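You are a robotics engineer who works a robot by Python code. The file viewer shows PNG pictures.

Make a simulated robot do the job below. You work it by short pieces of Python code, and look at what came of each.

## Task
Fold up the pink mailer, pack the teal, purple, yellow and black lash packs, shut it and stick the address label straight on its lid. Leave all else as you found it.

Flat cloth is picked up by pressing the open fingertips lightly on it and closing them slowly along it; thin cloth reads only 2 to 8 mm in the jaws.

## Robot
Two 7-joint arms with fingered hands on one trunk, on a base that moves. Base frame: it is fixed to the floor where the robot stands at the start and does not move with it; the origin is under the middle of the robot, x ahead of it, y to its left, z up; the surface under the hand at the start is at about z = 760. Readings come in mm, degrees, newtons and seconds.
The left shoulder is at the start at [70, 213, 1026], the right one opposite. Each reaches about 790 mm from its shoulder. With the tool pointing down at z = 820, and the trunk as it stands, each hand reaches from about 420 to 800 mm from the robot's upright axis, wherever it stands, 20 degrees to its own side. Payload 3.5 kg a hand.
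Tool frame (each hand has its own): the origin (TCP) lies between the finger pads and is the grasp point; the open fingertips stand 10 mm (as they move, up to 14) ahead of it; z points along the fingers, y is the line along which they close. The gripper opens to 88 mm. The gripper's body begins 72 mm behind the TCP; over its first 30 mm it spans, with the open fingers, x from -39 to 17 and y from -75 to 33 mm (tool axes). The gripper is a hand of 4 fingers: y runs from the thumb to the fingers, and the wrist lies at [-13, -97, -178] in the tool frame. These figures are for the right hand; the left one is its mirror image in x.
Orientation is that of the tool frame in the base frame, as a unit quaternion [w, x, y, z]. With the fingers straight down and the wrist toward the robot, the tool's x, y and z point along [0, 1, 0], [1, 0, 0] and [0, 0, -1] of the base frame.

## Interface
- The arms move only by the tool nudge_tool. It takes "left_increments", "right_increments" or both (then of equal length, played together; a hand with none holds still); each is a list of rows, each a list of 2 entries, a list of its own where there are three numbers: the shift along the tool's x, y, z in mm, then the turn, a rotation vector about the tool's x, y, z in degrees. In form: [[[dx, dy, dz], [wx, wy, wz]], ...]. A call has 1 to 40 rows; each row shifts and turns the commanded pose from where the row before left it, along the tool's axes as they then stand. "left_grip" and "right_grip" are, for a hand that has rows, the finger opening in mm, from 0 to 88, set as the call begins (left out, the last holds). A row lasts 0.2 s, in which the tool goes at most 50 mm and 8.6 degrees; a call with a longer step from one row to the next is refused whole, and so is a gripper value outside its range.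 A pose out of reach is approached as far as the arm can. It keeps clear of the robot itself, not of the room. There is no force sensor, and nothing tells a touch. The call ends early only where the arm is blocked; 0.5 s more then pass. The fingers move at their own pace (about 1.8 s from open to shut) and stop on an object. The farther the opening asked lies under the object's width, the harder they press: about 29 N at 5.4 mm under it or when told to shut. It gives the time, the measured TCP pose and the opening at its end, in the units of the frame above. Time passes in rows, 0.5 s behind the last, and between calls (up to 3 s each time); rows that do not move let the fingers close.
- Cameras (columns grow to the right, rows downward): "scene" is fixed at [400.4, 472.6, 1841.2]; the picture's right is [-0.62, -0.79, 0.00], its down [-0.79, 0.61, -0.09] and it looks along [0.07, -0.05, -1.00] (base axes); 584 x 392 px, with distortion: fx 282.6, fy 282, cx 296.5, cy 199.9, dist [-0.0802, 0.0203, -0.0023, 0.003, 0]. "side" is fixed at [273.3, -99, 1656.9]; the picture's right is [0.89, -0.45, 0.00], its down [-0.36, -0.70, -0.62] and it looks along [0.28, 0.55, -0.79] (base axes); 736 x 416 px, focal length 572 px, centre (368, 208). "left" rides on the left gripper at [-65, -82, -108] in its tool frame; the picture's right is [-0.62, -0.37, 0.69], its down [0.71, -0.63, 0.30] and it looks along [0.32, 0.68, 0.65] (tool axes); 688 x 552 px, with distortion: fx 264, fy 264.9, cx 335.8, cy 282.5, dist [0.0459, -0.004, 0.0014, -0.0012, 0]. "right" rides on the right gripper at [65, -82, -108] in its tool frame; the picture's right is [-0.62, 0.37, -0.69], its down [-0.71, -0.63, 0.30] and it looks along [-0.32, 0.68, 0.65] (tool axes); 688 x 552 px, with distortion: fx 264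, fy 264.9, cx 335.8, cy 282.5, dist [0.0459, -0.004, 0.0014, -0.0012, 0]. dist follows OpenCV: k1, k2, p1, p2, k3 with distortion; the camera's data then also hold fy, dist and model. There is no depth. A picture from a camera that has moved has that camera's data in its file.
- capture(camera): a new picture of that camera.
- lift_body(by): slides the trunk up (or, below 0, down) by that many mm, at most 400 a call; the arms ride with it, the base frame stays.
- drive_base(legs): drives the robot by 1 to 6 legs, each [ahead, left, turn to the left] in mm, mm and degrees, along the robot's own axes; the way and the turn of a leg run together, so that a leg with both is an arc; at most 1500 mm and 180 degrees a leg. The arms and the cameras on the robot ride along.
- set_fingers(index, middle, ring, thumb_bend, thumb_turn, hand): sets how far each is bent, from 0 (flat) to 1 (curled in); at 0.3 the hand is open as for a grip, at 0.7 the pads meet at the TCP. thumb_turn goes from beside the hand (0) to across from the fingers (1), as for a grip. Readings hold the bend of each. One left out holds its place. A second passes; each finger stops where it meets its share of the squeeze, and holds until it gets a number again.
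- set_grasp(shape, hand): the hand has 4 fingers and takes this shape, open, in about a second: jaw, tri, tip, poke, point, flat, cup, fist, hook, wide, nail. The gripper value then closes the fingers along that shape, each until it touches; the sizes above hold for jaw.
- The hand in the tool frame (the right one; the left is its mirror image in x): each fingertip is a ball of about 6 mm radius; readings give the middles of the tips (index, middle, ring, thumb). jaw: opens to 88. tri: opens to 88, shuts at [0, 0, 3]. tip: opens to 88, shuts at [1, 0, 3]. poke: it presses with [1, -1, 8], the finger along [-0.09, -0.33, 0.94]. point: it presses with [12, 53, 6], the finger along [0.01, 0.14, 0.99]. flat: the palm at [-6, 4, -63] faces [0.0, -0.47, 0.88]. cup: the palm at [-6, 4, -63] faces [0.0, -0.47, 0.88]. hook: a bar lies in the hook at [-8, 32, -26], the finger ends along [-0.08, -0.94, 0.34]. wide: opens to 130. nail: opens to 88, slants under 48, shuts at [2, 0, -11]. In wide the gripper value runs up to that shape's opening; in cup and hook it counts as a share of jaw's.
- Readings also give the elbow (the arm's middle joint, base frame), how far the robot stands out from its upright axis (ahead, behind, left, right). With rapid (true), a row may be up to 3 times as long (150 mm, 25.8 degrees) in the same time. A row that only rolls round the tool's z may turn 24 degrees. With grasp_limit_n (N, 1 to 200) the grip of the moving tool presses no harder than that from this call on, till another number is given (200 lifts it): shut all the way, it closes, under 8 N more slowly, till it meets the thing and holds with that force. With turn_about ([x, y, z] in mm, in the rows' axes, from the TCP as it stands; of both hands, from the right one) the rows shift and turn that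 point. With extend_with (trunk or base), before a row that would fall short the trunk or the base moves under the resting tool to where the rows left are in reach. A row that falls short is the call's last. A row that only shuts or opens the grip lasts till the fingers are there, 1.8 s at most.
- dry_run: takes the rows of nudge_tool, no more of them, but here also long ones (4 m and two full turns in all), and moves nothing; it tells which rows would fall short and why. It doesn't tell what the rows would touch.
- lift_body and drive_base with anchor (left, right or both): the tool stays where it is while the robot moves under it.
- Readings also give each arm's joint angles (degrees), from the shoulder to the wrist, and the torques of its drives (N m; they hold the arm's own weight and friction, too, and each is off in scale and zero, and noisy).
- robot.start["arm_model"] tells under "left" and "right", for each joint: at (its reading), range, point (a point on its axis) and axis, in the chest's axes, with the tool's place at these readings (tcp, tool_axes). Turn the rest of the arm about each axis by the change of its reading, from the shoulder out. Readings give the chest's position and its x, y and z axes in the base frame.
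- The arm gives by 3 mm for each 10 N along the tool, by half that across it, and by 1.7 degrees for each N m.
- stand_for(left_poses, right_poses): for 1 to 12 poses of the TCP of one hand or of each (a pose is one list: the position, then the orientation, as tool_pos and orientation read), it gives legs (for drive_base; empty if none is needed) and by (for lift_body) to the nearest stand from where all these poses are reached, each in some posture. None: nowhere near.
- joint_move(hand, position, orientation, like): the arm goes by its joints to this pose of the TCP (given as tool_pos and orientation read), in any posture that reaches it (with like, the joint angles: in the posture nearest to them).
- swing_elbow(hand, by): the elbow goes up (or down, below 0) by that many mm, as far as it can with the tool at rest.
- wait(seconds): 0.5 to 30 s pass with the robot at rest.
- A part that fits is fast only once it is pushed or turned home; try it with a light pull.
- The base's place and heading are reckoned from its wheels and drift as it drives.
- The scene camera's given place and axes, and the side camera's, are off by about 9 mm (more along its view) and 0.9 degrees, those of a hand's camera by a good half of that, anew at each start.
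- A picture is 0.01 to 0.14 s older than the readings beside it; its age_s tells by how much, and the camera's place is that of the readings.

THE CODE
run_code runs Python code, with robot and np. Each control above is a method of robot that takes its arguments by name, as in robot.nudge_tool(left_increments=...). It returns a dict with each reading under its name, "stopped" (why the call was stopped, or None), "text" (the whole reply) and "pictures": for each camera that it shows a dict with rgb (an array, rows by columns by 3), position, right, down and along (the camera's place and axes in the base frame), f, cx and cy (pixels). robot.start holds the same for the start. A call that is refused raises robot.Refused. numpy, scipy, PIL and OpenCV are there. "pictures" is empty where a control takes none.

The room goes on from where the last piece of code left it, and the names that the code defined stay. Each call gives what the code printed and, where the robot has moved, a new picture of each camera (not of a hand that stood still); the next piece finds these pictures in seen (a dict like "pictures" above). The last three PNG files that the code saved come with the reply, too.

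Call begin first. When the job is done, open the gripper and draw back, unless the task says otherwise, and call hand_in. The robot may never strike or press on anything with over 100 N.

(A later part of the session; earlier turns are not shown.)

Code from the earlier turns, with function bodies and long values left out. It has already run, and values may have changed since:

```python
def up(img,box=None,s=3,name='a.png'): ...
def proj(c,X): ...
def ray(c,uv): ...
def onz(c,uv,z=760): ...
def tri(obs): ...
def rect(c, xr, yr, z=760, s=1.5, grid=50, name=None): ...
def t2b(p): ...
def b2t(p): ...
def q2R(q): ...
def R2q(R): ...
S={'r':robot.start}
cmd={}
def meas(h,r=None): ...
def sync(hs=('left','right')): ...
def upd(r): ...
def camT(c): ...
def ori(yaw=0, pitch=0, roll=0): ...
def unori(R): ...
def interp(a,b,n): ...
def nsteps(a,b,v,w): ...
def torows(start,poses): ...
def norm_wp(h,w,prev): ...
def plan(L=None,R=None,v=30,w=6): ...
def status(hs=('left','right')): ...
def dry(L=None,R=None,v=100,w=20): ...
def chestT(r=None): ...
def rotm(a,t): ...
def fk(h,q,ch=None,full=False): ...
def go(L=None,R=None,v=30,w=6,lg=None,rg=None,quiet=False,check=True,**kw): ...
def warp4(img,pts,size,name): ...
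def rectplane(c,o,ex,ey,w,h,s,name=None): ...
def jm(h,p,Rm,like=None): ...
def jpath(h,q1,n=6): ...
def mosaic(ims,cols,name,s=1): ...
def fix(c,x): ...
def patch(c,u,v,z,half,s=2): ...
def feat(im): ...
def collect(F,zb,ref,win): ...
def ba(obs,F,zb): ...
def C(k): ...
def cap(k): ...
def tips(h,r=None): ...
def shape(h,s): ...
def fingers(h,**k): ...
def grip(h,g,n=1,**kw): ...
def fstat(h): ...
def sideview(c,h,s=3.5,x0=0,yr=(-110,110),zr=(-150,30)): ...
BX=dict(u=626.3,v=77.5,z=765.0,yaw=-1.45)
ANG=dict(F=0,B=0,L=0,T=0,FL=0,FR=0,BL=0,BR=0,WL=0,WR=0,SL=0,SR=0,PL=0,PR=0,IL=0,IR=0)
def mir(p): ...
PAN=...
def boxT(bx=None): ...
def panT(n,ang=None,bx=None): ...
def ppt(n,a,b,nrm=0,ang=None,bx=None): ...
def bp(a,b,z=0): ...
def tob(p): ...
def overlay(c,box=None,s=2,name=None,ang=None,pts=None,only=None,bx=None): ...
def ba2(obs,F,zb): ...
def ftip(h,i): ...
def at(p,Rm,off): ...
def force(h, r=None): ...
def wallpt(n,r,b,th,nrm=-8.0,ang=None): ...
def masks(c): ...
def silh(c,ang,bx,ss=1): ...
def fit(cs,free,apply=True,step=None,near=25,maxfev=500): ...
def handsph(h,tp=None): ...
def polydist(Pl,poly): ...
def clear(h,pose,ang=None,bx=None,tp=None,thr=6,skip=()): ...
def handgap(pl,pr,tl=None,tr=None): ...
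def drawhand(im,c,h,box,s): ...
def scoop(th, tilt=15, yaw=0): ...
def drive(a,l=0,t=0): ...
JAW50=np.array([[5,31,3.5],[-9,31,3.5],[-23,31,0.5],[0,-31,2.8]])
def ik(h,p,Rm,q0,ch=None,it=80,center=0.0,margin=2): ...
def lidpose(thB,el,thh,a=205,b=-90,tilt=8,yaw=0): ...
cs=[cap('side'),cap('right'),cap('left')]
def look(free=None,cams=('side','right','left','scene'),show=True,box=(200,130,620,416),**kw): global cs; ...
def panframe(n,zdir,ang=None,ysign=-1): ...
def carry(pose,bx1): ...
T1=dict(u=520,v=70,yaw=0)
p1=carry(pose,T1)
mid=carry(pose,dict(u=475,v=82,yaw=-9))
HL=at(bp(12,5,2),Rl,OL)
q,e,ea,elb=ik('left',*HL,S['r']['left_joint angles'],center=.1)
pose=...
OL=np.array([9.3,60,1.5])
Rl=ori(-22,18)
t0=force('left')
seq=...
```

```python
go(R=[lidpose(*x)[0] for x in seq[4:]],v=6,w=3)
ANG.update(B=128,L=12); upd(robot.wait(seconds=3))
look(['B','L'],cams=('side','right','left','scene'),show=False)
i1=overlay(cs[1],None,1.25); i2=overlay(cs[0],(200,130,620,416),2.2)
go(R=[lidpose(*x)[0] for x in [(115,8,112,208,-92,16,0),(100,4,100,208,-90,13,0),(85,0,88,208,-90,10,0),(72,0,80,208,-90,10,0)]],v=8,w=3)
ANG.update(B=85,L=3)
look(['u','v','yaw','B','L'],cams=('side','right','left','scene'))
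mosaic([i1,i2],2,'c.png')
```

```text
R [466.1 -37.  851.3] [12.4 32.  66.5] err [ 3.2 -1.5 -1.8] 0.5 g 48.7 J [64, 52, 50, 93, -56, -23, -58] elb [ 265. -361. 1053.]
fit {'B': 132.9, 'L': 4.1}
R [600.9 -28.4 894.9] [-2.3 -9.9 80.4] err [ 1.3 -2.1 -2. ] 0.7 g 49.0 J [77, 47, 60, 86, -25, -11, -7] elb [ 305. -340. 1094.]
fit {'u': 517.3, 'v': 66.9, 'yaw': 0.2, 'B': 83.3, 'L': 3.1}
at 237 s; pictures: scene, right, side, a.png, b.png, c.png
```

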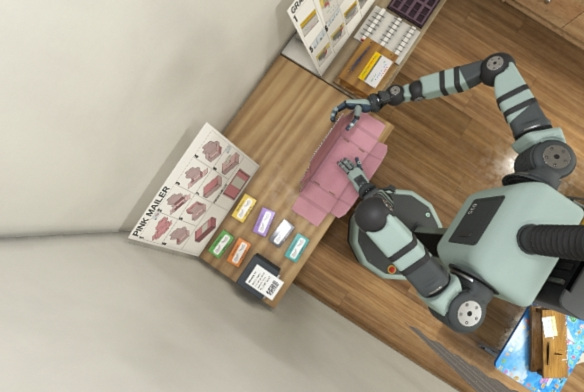

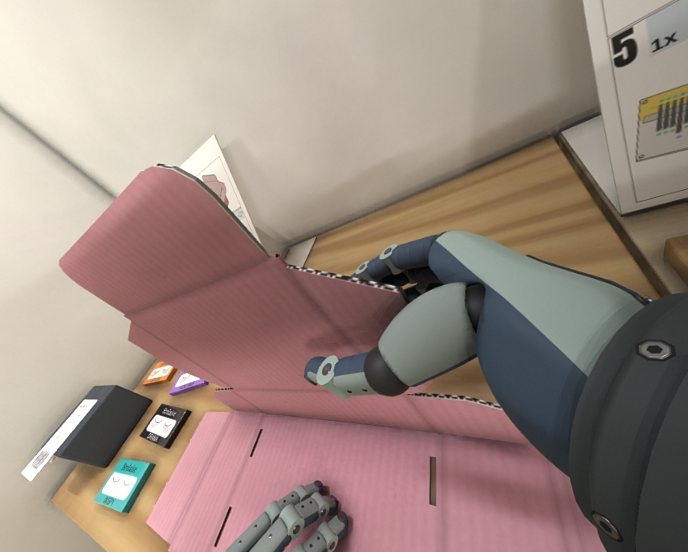

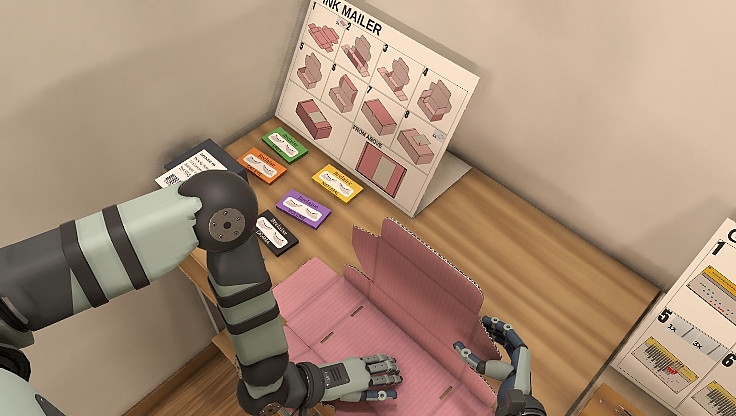

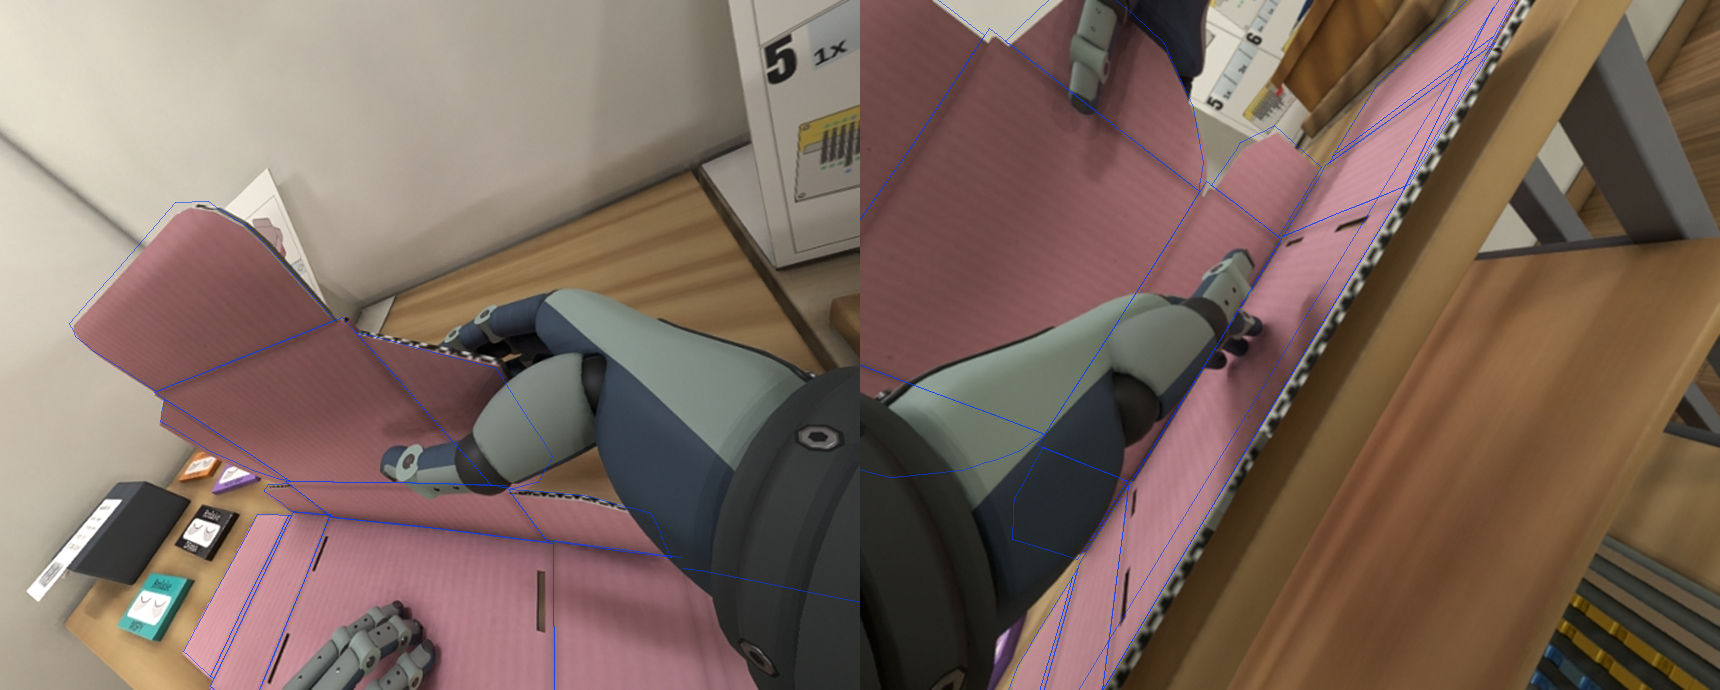

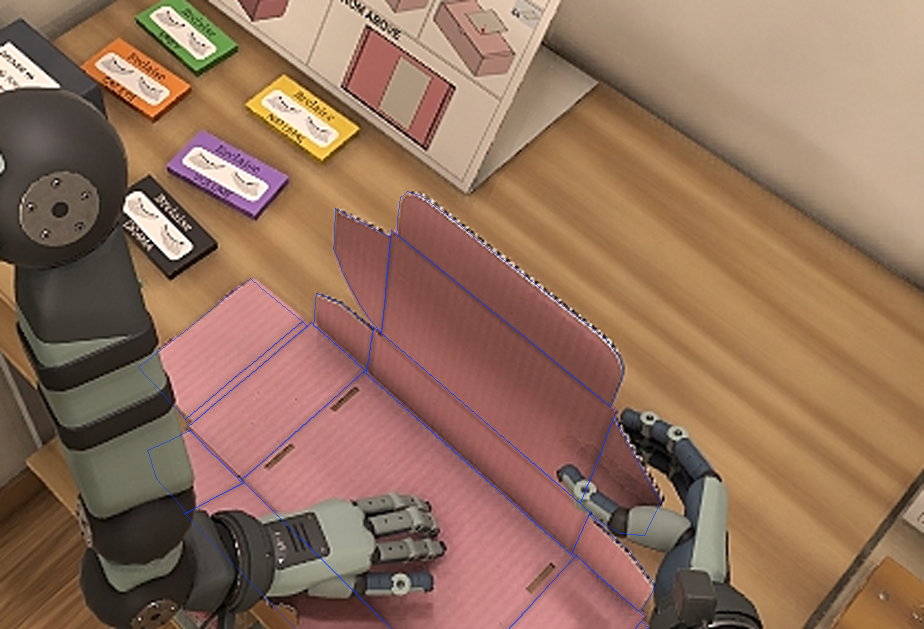

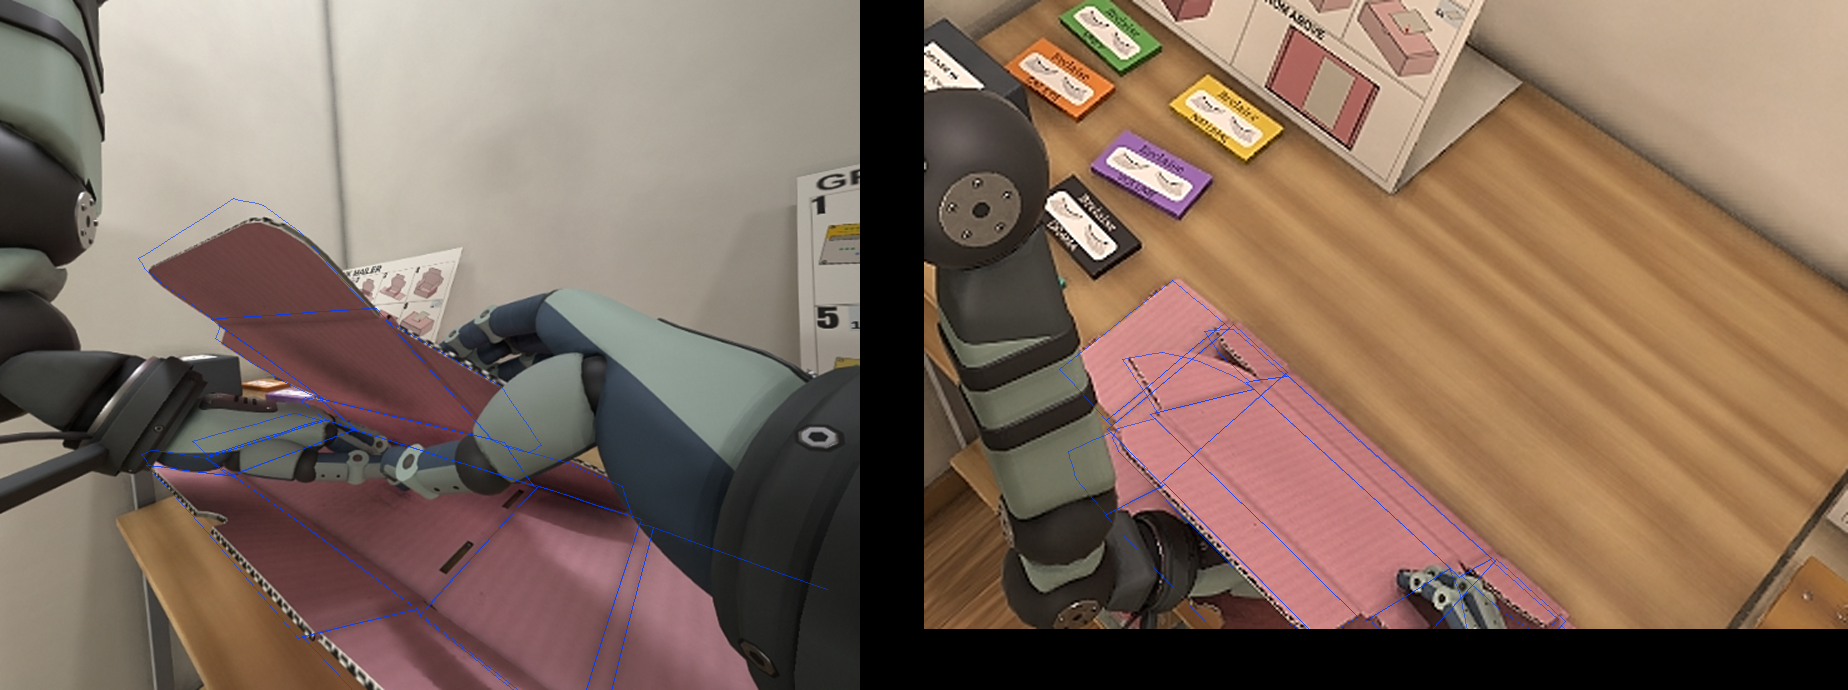

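```python
up_seq=[(85,4,88,208,-90,10,0),(100,8,100,208,-90,13,0),(115,10,112,208,-92,16,0),(130,12,124,208,-92,20,0),(135,12,129,208,-92,22,0)]
pose,an=lidpose(*up_seq[-1]); print(clear('left',cmd['left'],an,skip=('floor','table'),thr=15),clear('right',pose,an,tp=JAW50,thr=3))
go(R=[lidpose(*x)[0] for x in up_seq],v=7,w=3); upd(robot.wait(seconds=3))
go(R=[lidpose(*x)[0] for x in [(115,8,112,208,-92,16,0),(100,4,100,208,-90,13,0),(85,0,88,208,-90,10,0),(78,0,84,208,-90,10,0)]],v=8,w=3)
go(R=[cmd['right'][0]+[0,-95,0]],v=15)
ANG.update(B=87,L=3,WR=8)
look(['u','v','yaw','B','L','WR','WL','BR'],cams=('side','right','left','scene'))
```

```text
{'palm/F': 13, 'thenar/F': 15, 'ring/B': 14, 'palm/L': 9, 'ring/L': 8, 'wrist/T': 8} {'middletip/L': 3, 'ringtip/L': 2, 'ringtip/WR': 1, 'thenar/WR': -2}
R [462.2 -38.  840. ] [16.8 36.  62.7] err [ 2.7 -0.7 -2.8] 0.4 g 49.0 J [62, 50, 50, 89, -58, -26, -61] elb [ 268. -355. 1044.]
R [592.2 -28.2 899.1] [-1.3 -5.9 80.2] err [ 2.7 -1.6 -0.3] 0.6 g 51.2 J [78, 48, 59, 88, -28, -11, -11] elb [ 301. -345. 1088.]
R [ 591.1 -123.   898.7] [-1.2 -5.9 80.1] err [ 1.6 -1.5 -0.7] 0.4 g 51.2 J [77, 56, 57, 80, -31, -25, -7] elb [ 272. -373. 1096.]
fit {'u': 515.5, 'v': 67.5, 'yaw': -0.0, 'B': 89.2, 'L': 6.7, 'WR': 13.1, 'WL': 3.2, 'BR': 0.0}
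at 252 s; pictures: scene, right, side, a.png, b.png
```

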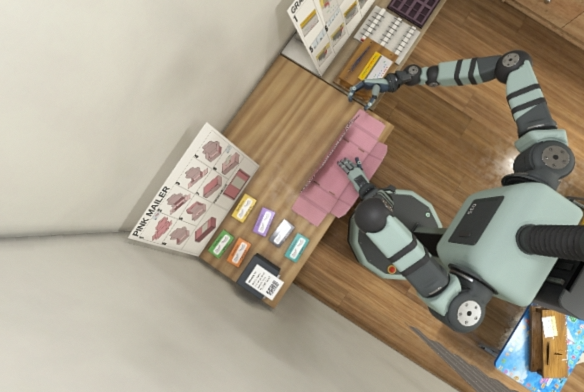

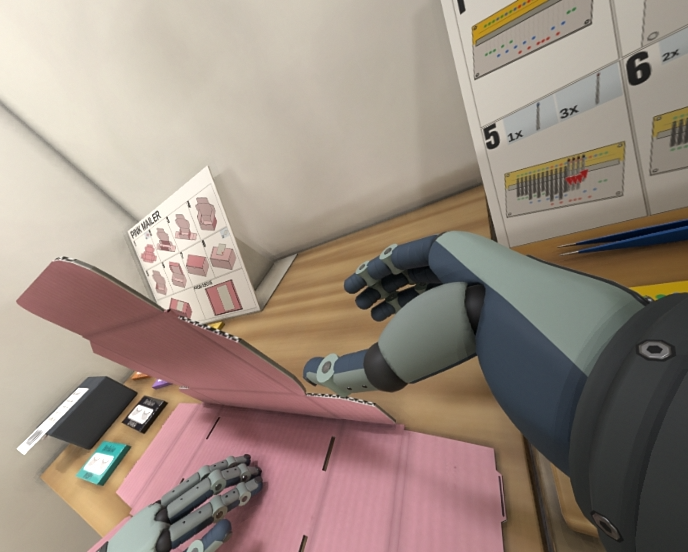

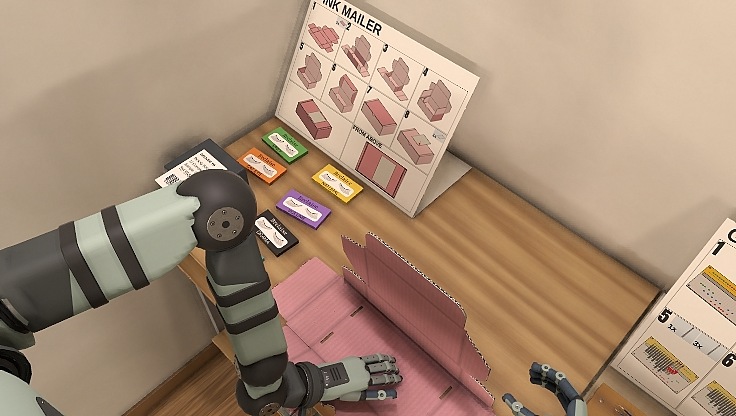

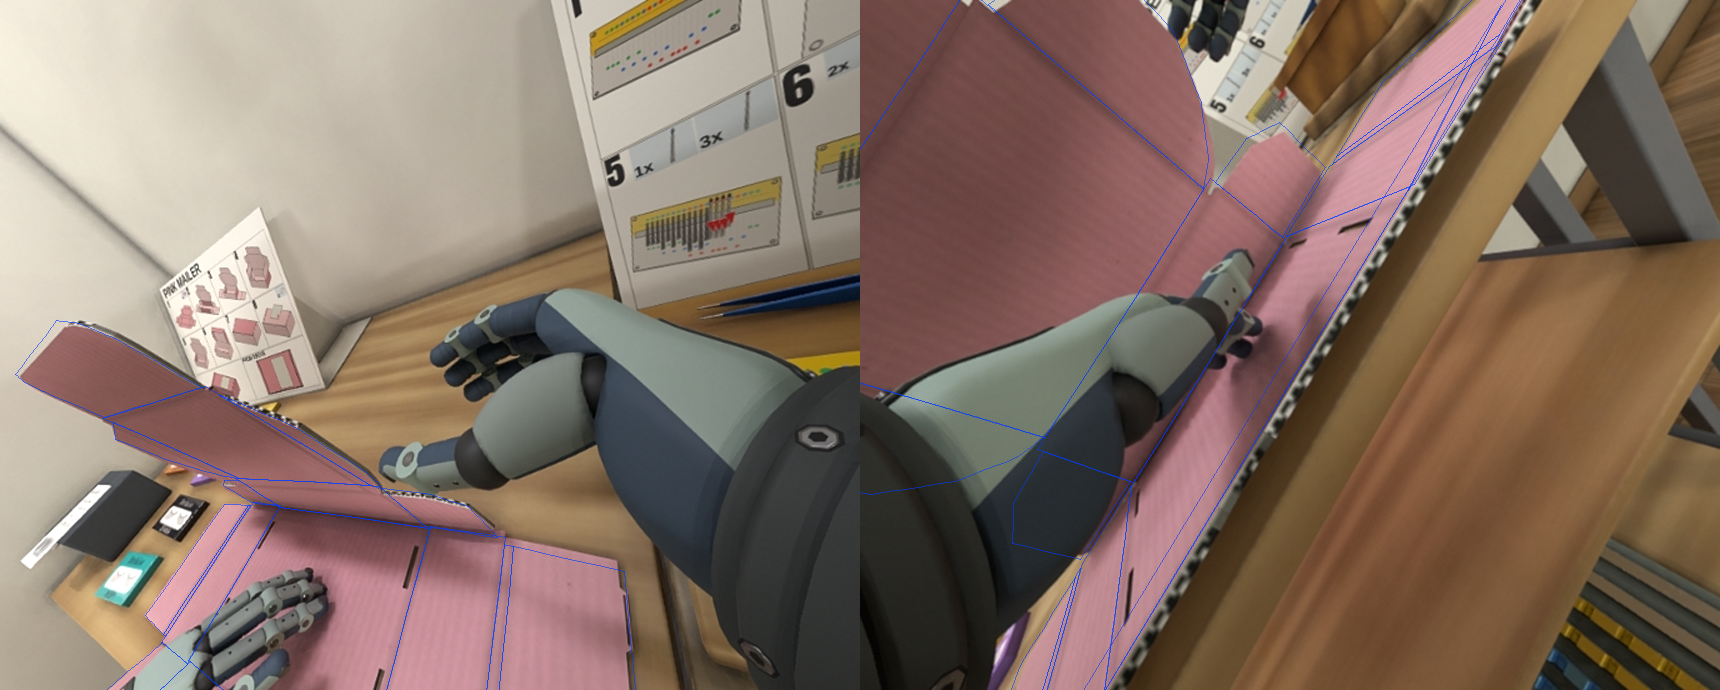

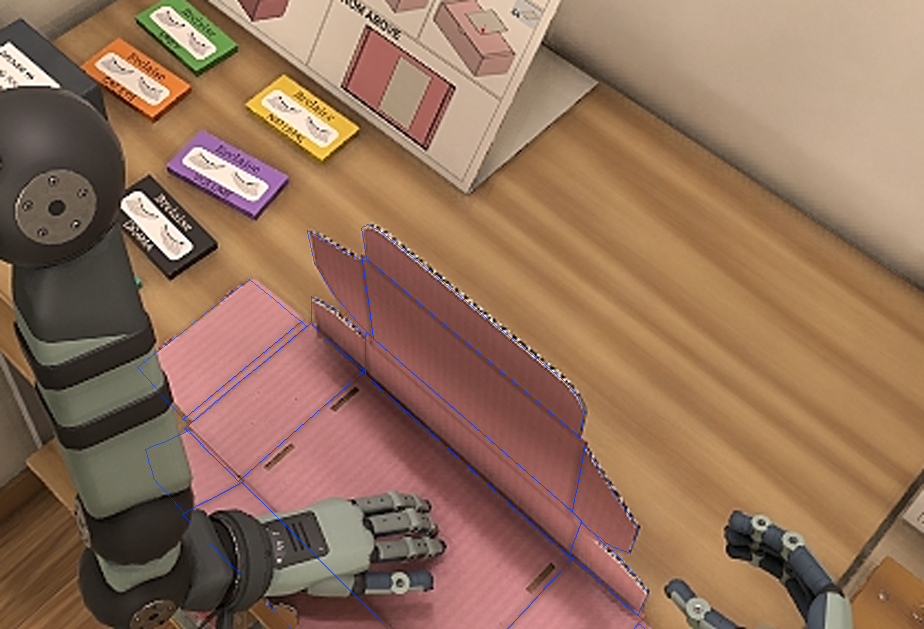

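```python
def panT(n,ang=None,bx=None):
    ang={**ANG,**(ang or {})}
    if n=='floor': return boxT(bx)
    par,h,d,_=PAN[n]; Rp,tp=panT(par,ang,bx); h=np.array([*h,-1.0]); ax=np.cross([*d,0.],[0,0,1.])
    Ri=rotm(ax,np.radians(ang[n])); return Rp@Ri,Rp@(h-Ri@h)+tp
shape('right','point'); upd(robot.wait(seconds=1)); fstat('right')
PT=np.array(S['r']['right_fingertips'])
def mirR(Rm):
    M=np.diag([1,-1,1.]); Rb=boxT()[0]; return Rb@M@Rb.T@Rm@np.diag([-1,1,1.])
def earpose(n,ph,r,z,tilt,yaw,h='right',tp=None,thh=90):
    sg=1 if n[1]=='L' else -1; fs=1 if n[0]=='B' else -1
    Rs=scoop(thh,tilt,yaw)
    if h=='left': Rs=mirR(Rs)
    return at(ppt(n,fs*(65.7+z),sg*(106+r),-8,{n:ph}),Rs,tp[0]),{n:ph}
eseq=[(-12,48,38,30,-5),(0,48,38,30,-5),(30,48,38,30,-5),(60,48,38,32,-10),(90,46,38,35,-15),(115,46,38,35,-25),(140,46,38,35,-30)]
HL=at(bp(3,25,-1),Rl,OL); q=S['r']['right_joint angles']
for x in eseq:
    pose,an=earpose('BR',*x,tp=PT); q,e,ea,elb=ik('right',*pose,q); print(x[0],np.round(pose[0]),np.round(q),round(e),clear('right',pose,an,thr=8),handgap(HL,pose))
```

```text
right point 80.8 [0.29, 1.0, 1.0, 0.98, 0.87] [[11.3, 53.0, 0.0], [-7.8, -4.7, -47.7], [-20.4, -8.1, -53.3], [15.2, 25.0, -21.6]]
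-12 [545. -85. 790.] [ 74.  51.  48.  90. -30.  -2. -31.] 0 {'index/BR': -3, 'indextip/BR': 0} (165, 'thumbtip', 'thumb')
0 [535. -87. 790.] [ 75.  53.  48.  92. -30.  -1. -32.] 0 {'index/BR': 0, 'indextip/BR': 0} (163, 'thumbtip', 'thumb')
30 [510. -85. 790.] [ 74.  55.  46.  98. -32.   1. -36.] 0 {'index/BR': 4, 'indextip/BR': 0} (153, 'thumbtip', 'thumb')
60 [490. -65. 791.] [ 73.  55.  46. 107. -34.  14. -41.] 0 {'indextip/BR': 0, 'index/BR': 7} (130, 'thumbtip', 'thumb')
90 [483. -38. 791.] [ 71.  52.  48. 112. -35.  28. -44.] 0 {'indextip/BR': 0, 'index/BR': 8} (102, 'thumbtip', 'thumb')
115 [486.  -9. 791.] [ 65.  44.  51. 114. -46.  45. -50.] 0 {'indextip/BR': 0, 'index/BR': 8} (74, 'thumbtip', 'thumb')
140 [498.  13. 791.] [ 62.  38.  54. 111. -50.  53. -51.] 0 {'indextip/BR': 0, 'index/BR': 7} (56, 'thumbtip', 'thumb')
at 254 s; pictures: scene, right, side
```

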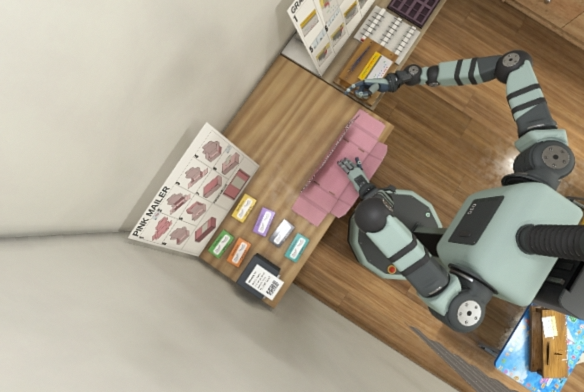

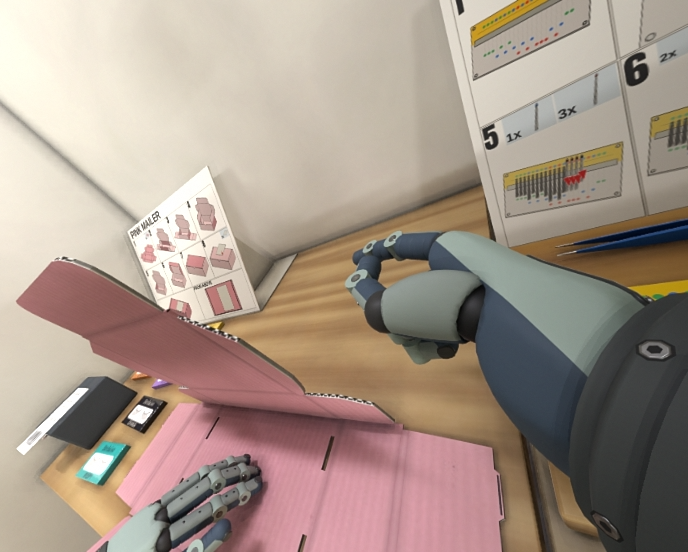

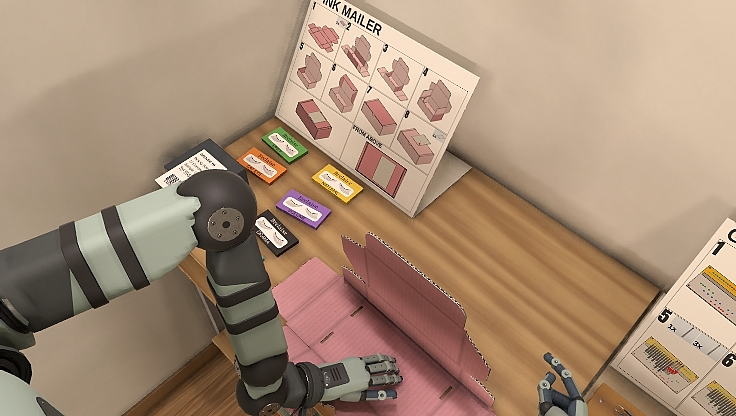

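```python
def chk(h,path,ang=None,thr=3,tp=None,skip=()):
    out=plan(**{h[0].upper():path},v=10,w=5)[h]; res={}
    for p in out:
        for k,v in clear(h,p,ang,thr=thr,tp=tp,skip=skip).items(): res[k]=min(v,res.get(k,99))
    print('chk',h,res); return res
go(L=[at(bp(3,-25,16),Rl,OL),at(bp(3,10,16),Rl,OL)],v=10,quiet=True); go(L=[at(bp(3,10,0),Rl,OL)],v=5)
p0=earpose('BR',-22,48,38,30,-5,tp=PT)[0]
path=[(p0[0]+[0,-25,70],p0[1]),(p0[0]+[0,-8,0],p0[1])]
chk('right',path,thr=10)
go(R=path,v=15)
es=[(ph,np.interp(ph,[0,90],[48,46]),38,np.interp(ph,[30,90],[30,35]),np.interp(ph,[30,140],[-5,-30])) for ph in range(-10,141,10)]
go(R=[earpose('BR',*x,tp=PT)[0] for x in es[:11]],v=6,w=3)
ANG.update(BR=90); look(None,cams=('side','right','left'))
```

```text
L [462.5  90.6 749.1] [-22.2  18.3   0.2] err [0.8 0.1 3.2] 0.4 g 32.6 J [99, -11, 18, 112, 5, 68, -14] elb [ 384.  220. 1169.]
chk right {'palm/wbox': 8, 'thumbtip/BR': 1}
R [556.3 -91.  786.7] [-5.6 -0.  60.2] err [ 3.4 -1.7 -3.2] 0.6 g 80.8 J [74, 51, 49, 87, -30, -3, -29] elb [ 286. -357. 1079.]
R [487.9 -38.2 792.2] [-19.6   0.1  55.5] err [ 4.5 -3.6  0.8] 1.0 g 0.0 J [68, 51, 50, 113, -39, 32, -46] elb [ 278. -360. 1059.]
at 265 s; pictures: scene, right, left, side, a.png, b.png
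```

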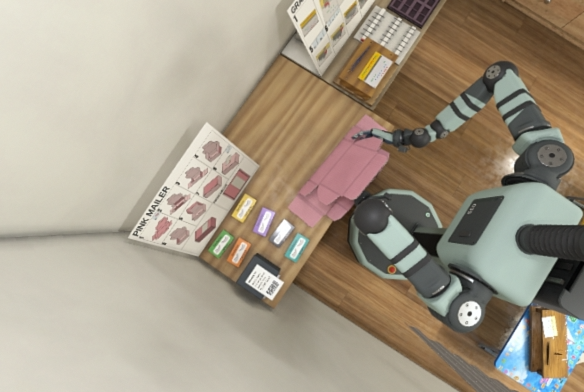

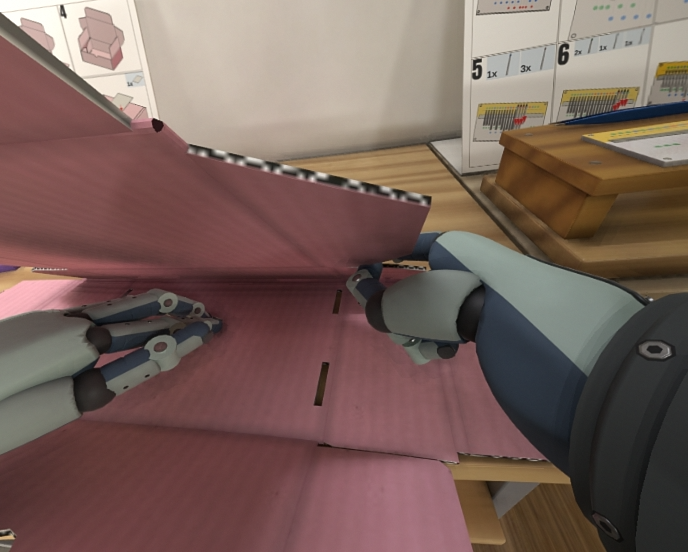

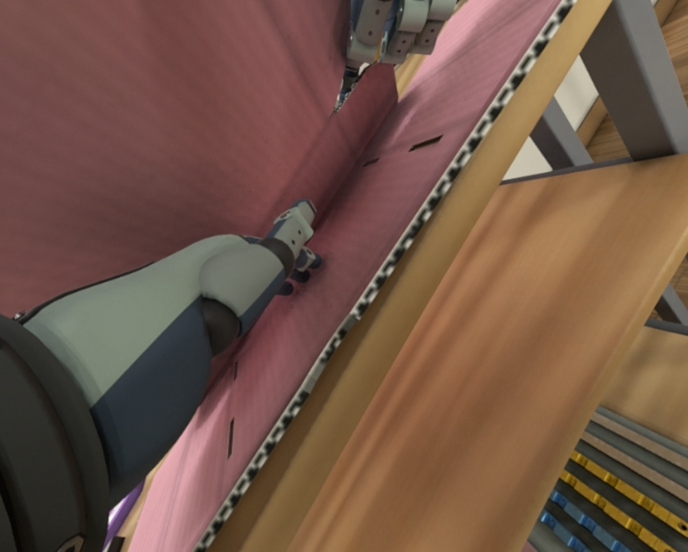

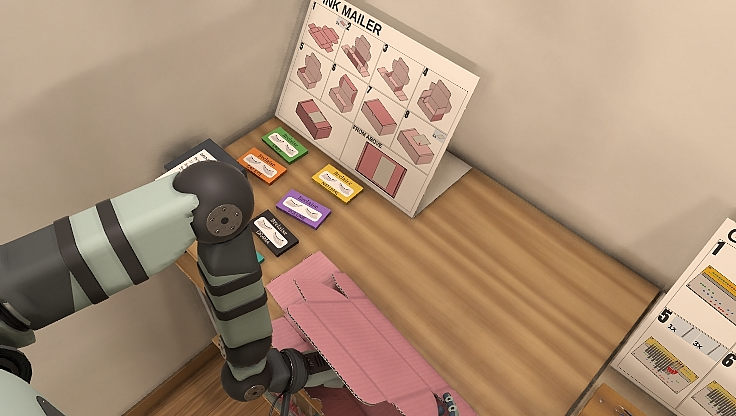

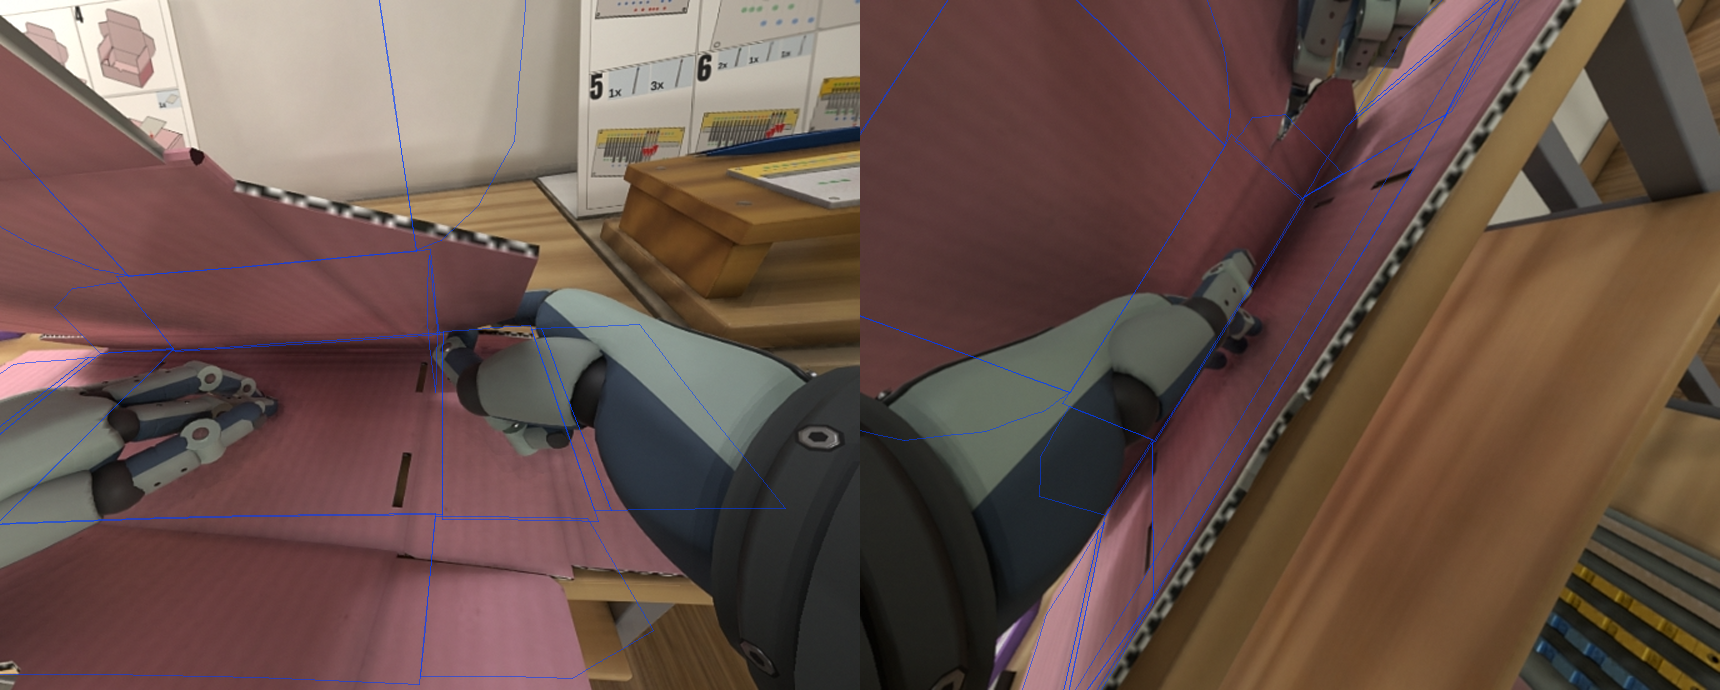

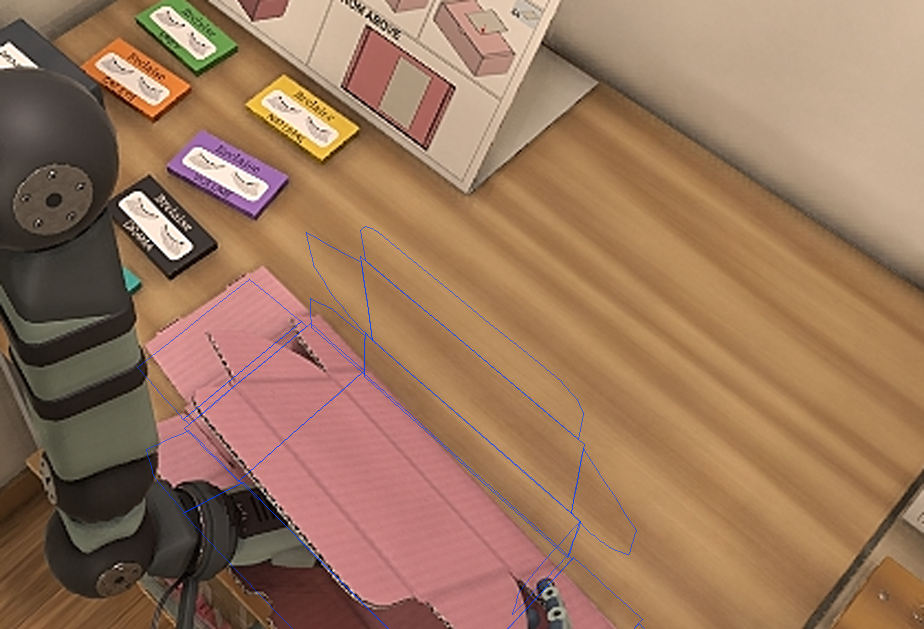

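```python
go(R=[earpose('BR',*x,tp=PT)[0] for x in es[:10][::-1]]+[(p0[0]+[0,-8,0],p0[1])],v=7,w=3)
go(R=[(p0[0]+[-10,-35,40],p0[1])],v=12)
ANG.update(BR=5,B=92); BX.update(yaw=-4)
look(['u','v','yaw','B','L','BR','WR'],cams=('side','right','left','scene'))
```

```text
R [556.6 -89.4 790.1] [-5.7 -0.1 60.5] err [ 3.7 -0.1  0.2] 0.9 g 80.3 J [73, 51, 50, 88, -29, -3, -30] elb [ 283. -358. 1077.]
R [ 545.7 -116.3  828.3] [-5.6  0.1 60.5] err [ 2.8  0.1 -1.6] 0.7 g 80.3 J [81, 59, 48, 96, -25, -5, -31] elb [ 259. -385. 1108.]
fit {'u': 507.2, 'v': 77.9, 'yaw': -5.4, 'B': 98.1, 'L': 11.4, 'BR': 4.8, 'WR': 26.6}
at 273 s; pictures: scene, right, side, a.png, b.png
```

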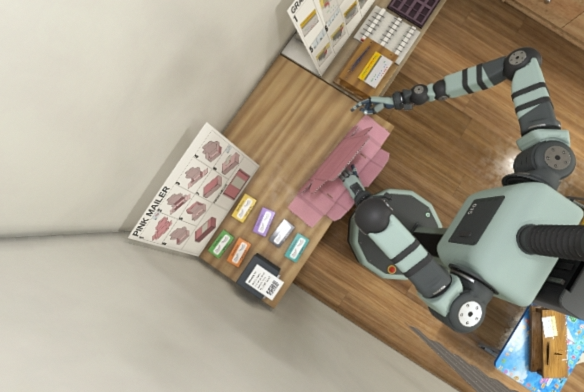

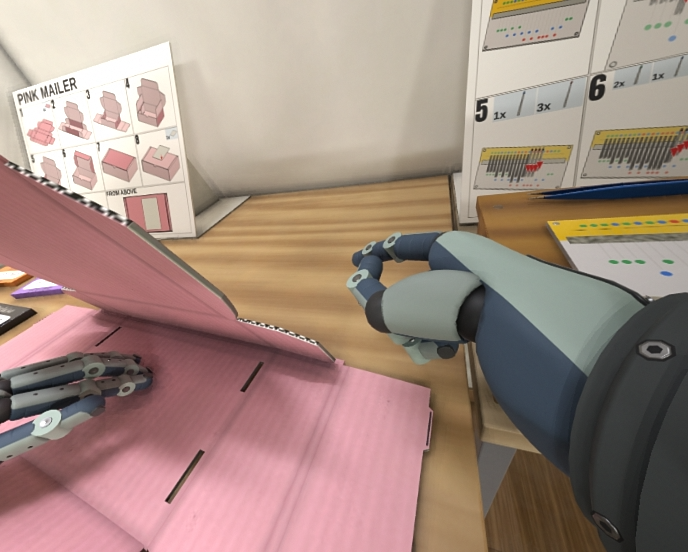

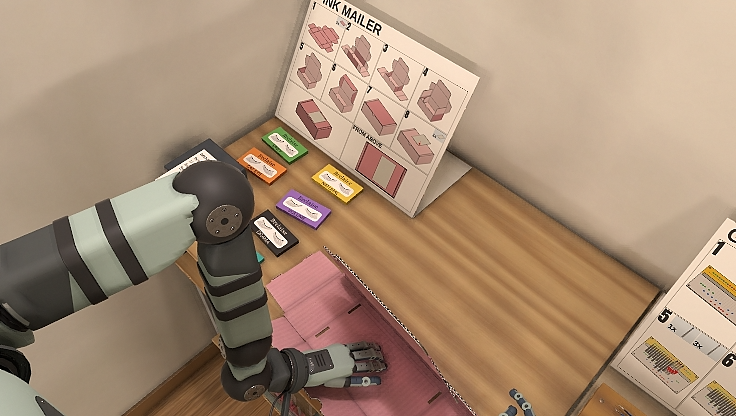

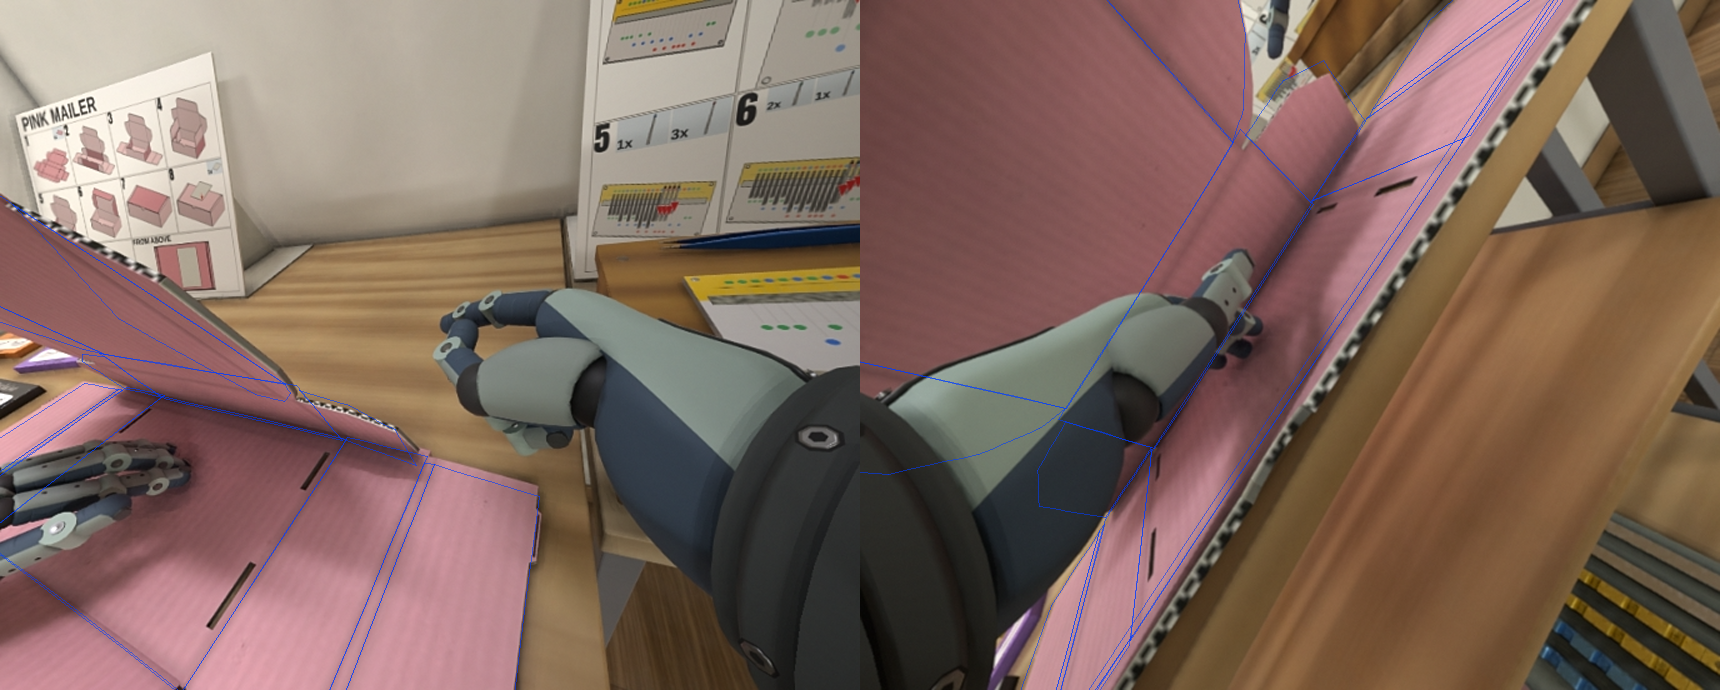

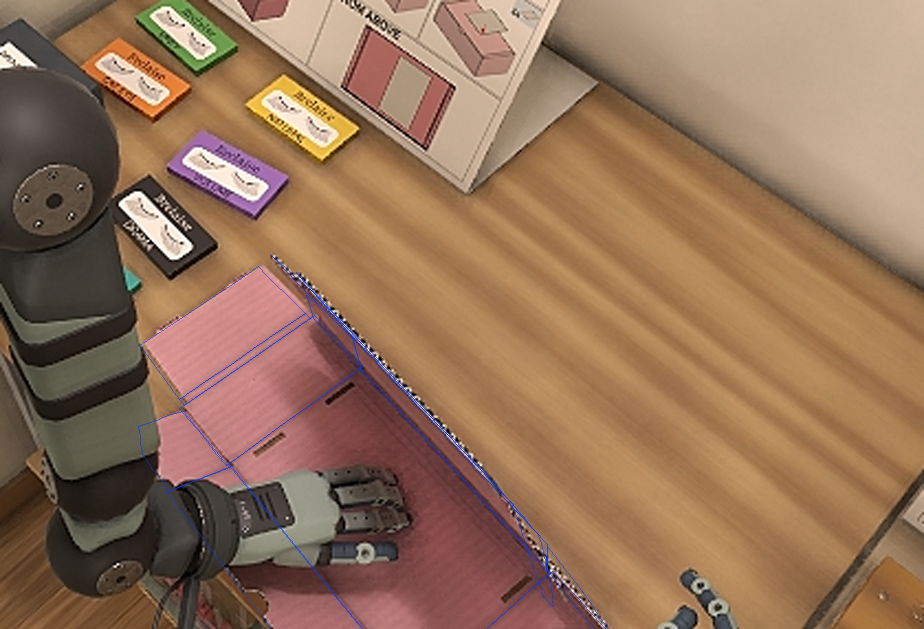

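```python
ANG.update(WR=10,B=100,L=8,F=27)
go(L=[cmd['left'][0]+[0,0,14],cmd['left'][0]+[-45,10,45]],v=10,quiet=True)
shape('left','jaw'); grip('left',0); fstat('left')
OC=np.array([5,0,3.]); yw=BX['yaw']
def Lp(a,b,z,pitch,yaw=-12): return at(bp(a,b,z),ori(yw+yaw,pitch),OC)
for p in (28,15,5,0,-5):
    best=None
    for B in range(104,60,-1):
        c_=clear('left',Lp(32,20,6,p),dict(B=B,L=6),thr=0,skip=('floor','table'))
        if not c_: best=B;break
    print(p,best,clear('left',Lp(32,20,6,p),dict(B=best,L=6),thr=2,skip=('floor','table')))
for x in es[::3]: print(x[0],handgap(Lp(32,20,6,0),earpose('BR',*x,tp=PT)[0]))
dry(L=[Lp(0,20,30,28),Lp(32,20,12,28),Lp(32,20,0,0)]);
```

```text
left jaw 5.7 [0.7, 0.7, 0.71, 0.65, 1.0] [[-5.1, 5.8, 3.0], [9.0, 4.7, 2.3], [22.7, 3.4, 0.6], [-0.4, -12.7, 2.9]]
28 103 {'palm/L': 1}
15 93 {'palm/L': 0, 'ring/L': 2}
5 84 {'palm/L': 0}
0 79 {'palm/L': 1}
-5 75 {'palm/L': 0, 'ring/L': 2}
-10 (137, 'cam', 'cam')
20 (139, 'cam', 'cam')
50 (119, 'cam', 'cam')
80 (87, 'cam', 'cam')
110 (54, 'cam', 'cam')
140 (24, 'cam', 'cam')
every row is in reach
left fingertips at the last pose, as now bent (base frame): [[494.0, 245.0, 763.0], [493.0, 258.0, 764.0], [488.0, 273.0, 766.0], [481.0, 248.0, 766.0]]
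at 279 s; pictures: scene, left, side
```

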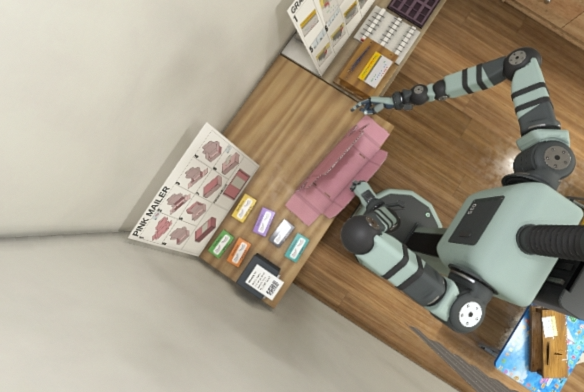

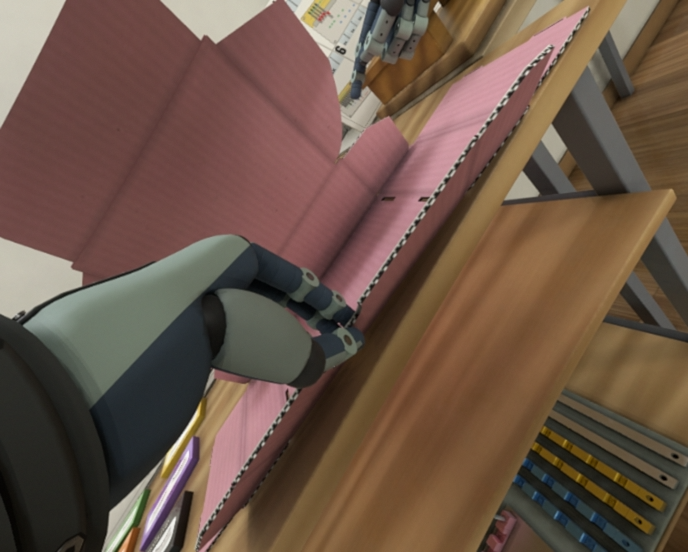

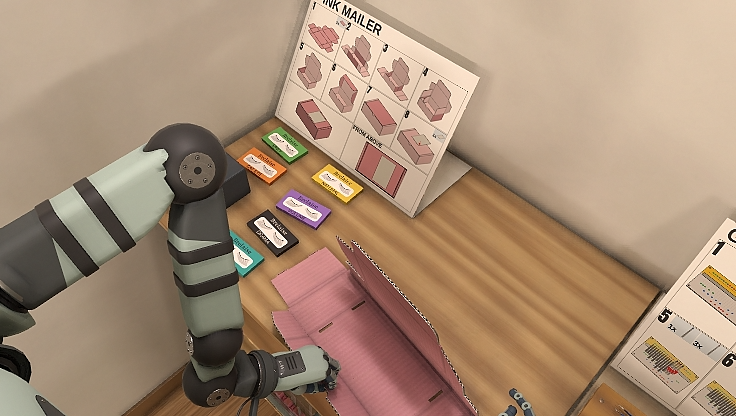

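```python
grip('left',70); status(['left'])
go(L=[cmd['left'][0]+[-10,0,60]],v=10)
ANG.update(F=35); BX.update(u=515)
look(['u','v','yaw','B','L','F'],cams=('side','right','left','scene'))
```

```text
L [418.1 101.  793.6] [-22.2  17.7   0.3] err [1.4 0.5 2.7] 0.4 g 69.8 J [101, 1, 30, 127, 18, 76, -16] elb [ 392.  276. 1183.]
L [408.1  98.9 851.9] [-22.1  17.7   0.1] err [ 1.4 -1.6  1. ] 0.4 g 69.0 J [68, 36, 82, 137, 41, 78, -54] elb [ 327.  435. 1056.]
fit {'u': 518.6, 'v': 79.0, 'yaw': -7.5, 'B': 101.3, 'L': 1.2, 'F': 32.4}
at 284 s; pictures: scene, left, side, a.png, b.png
```

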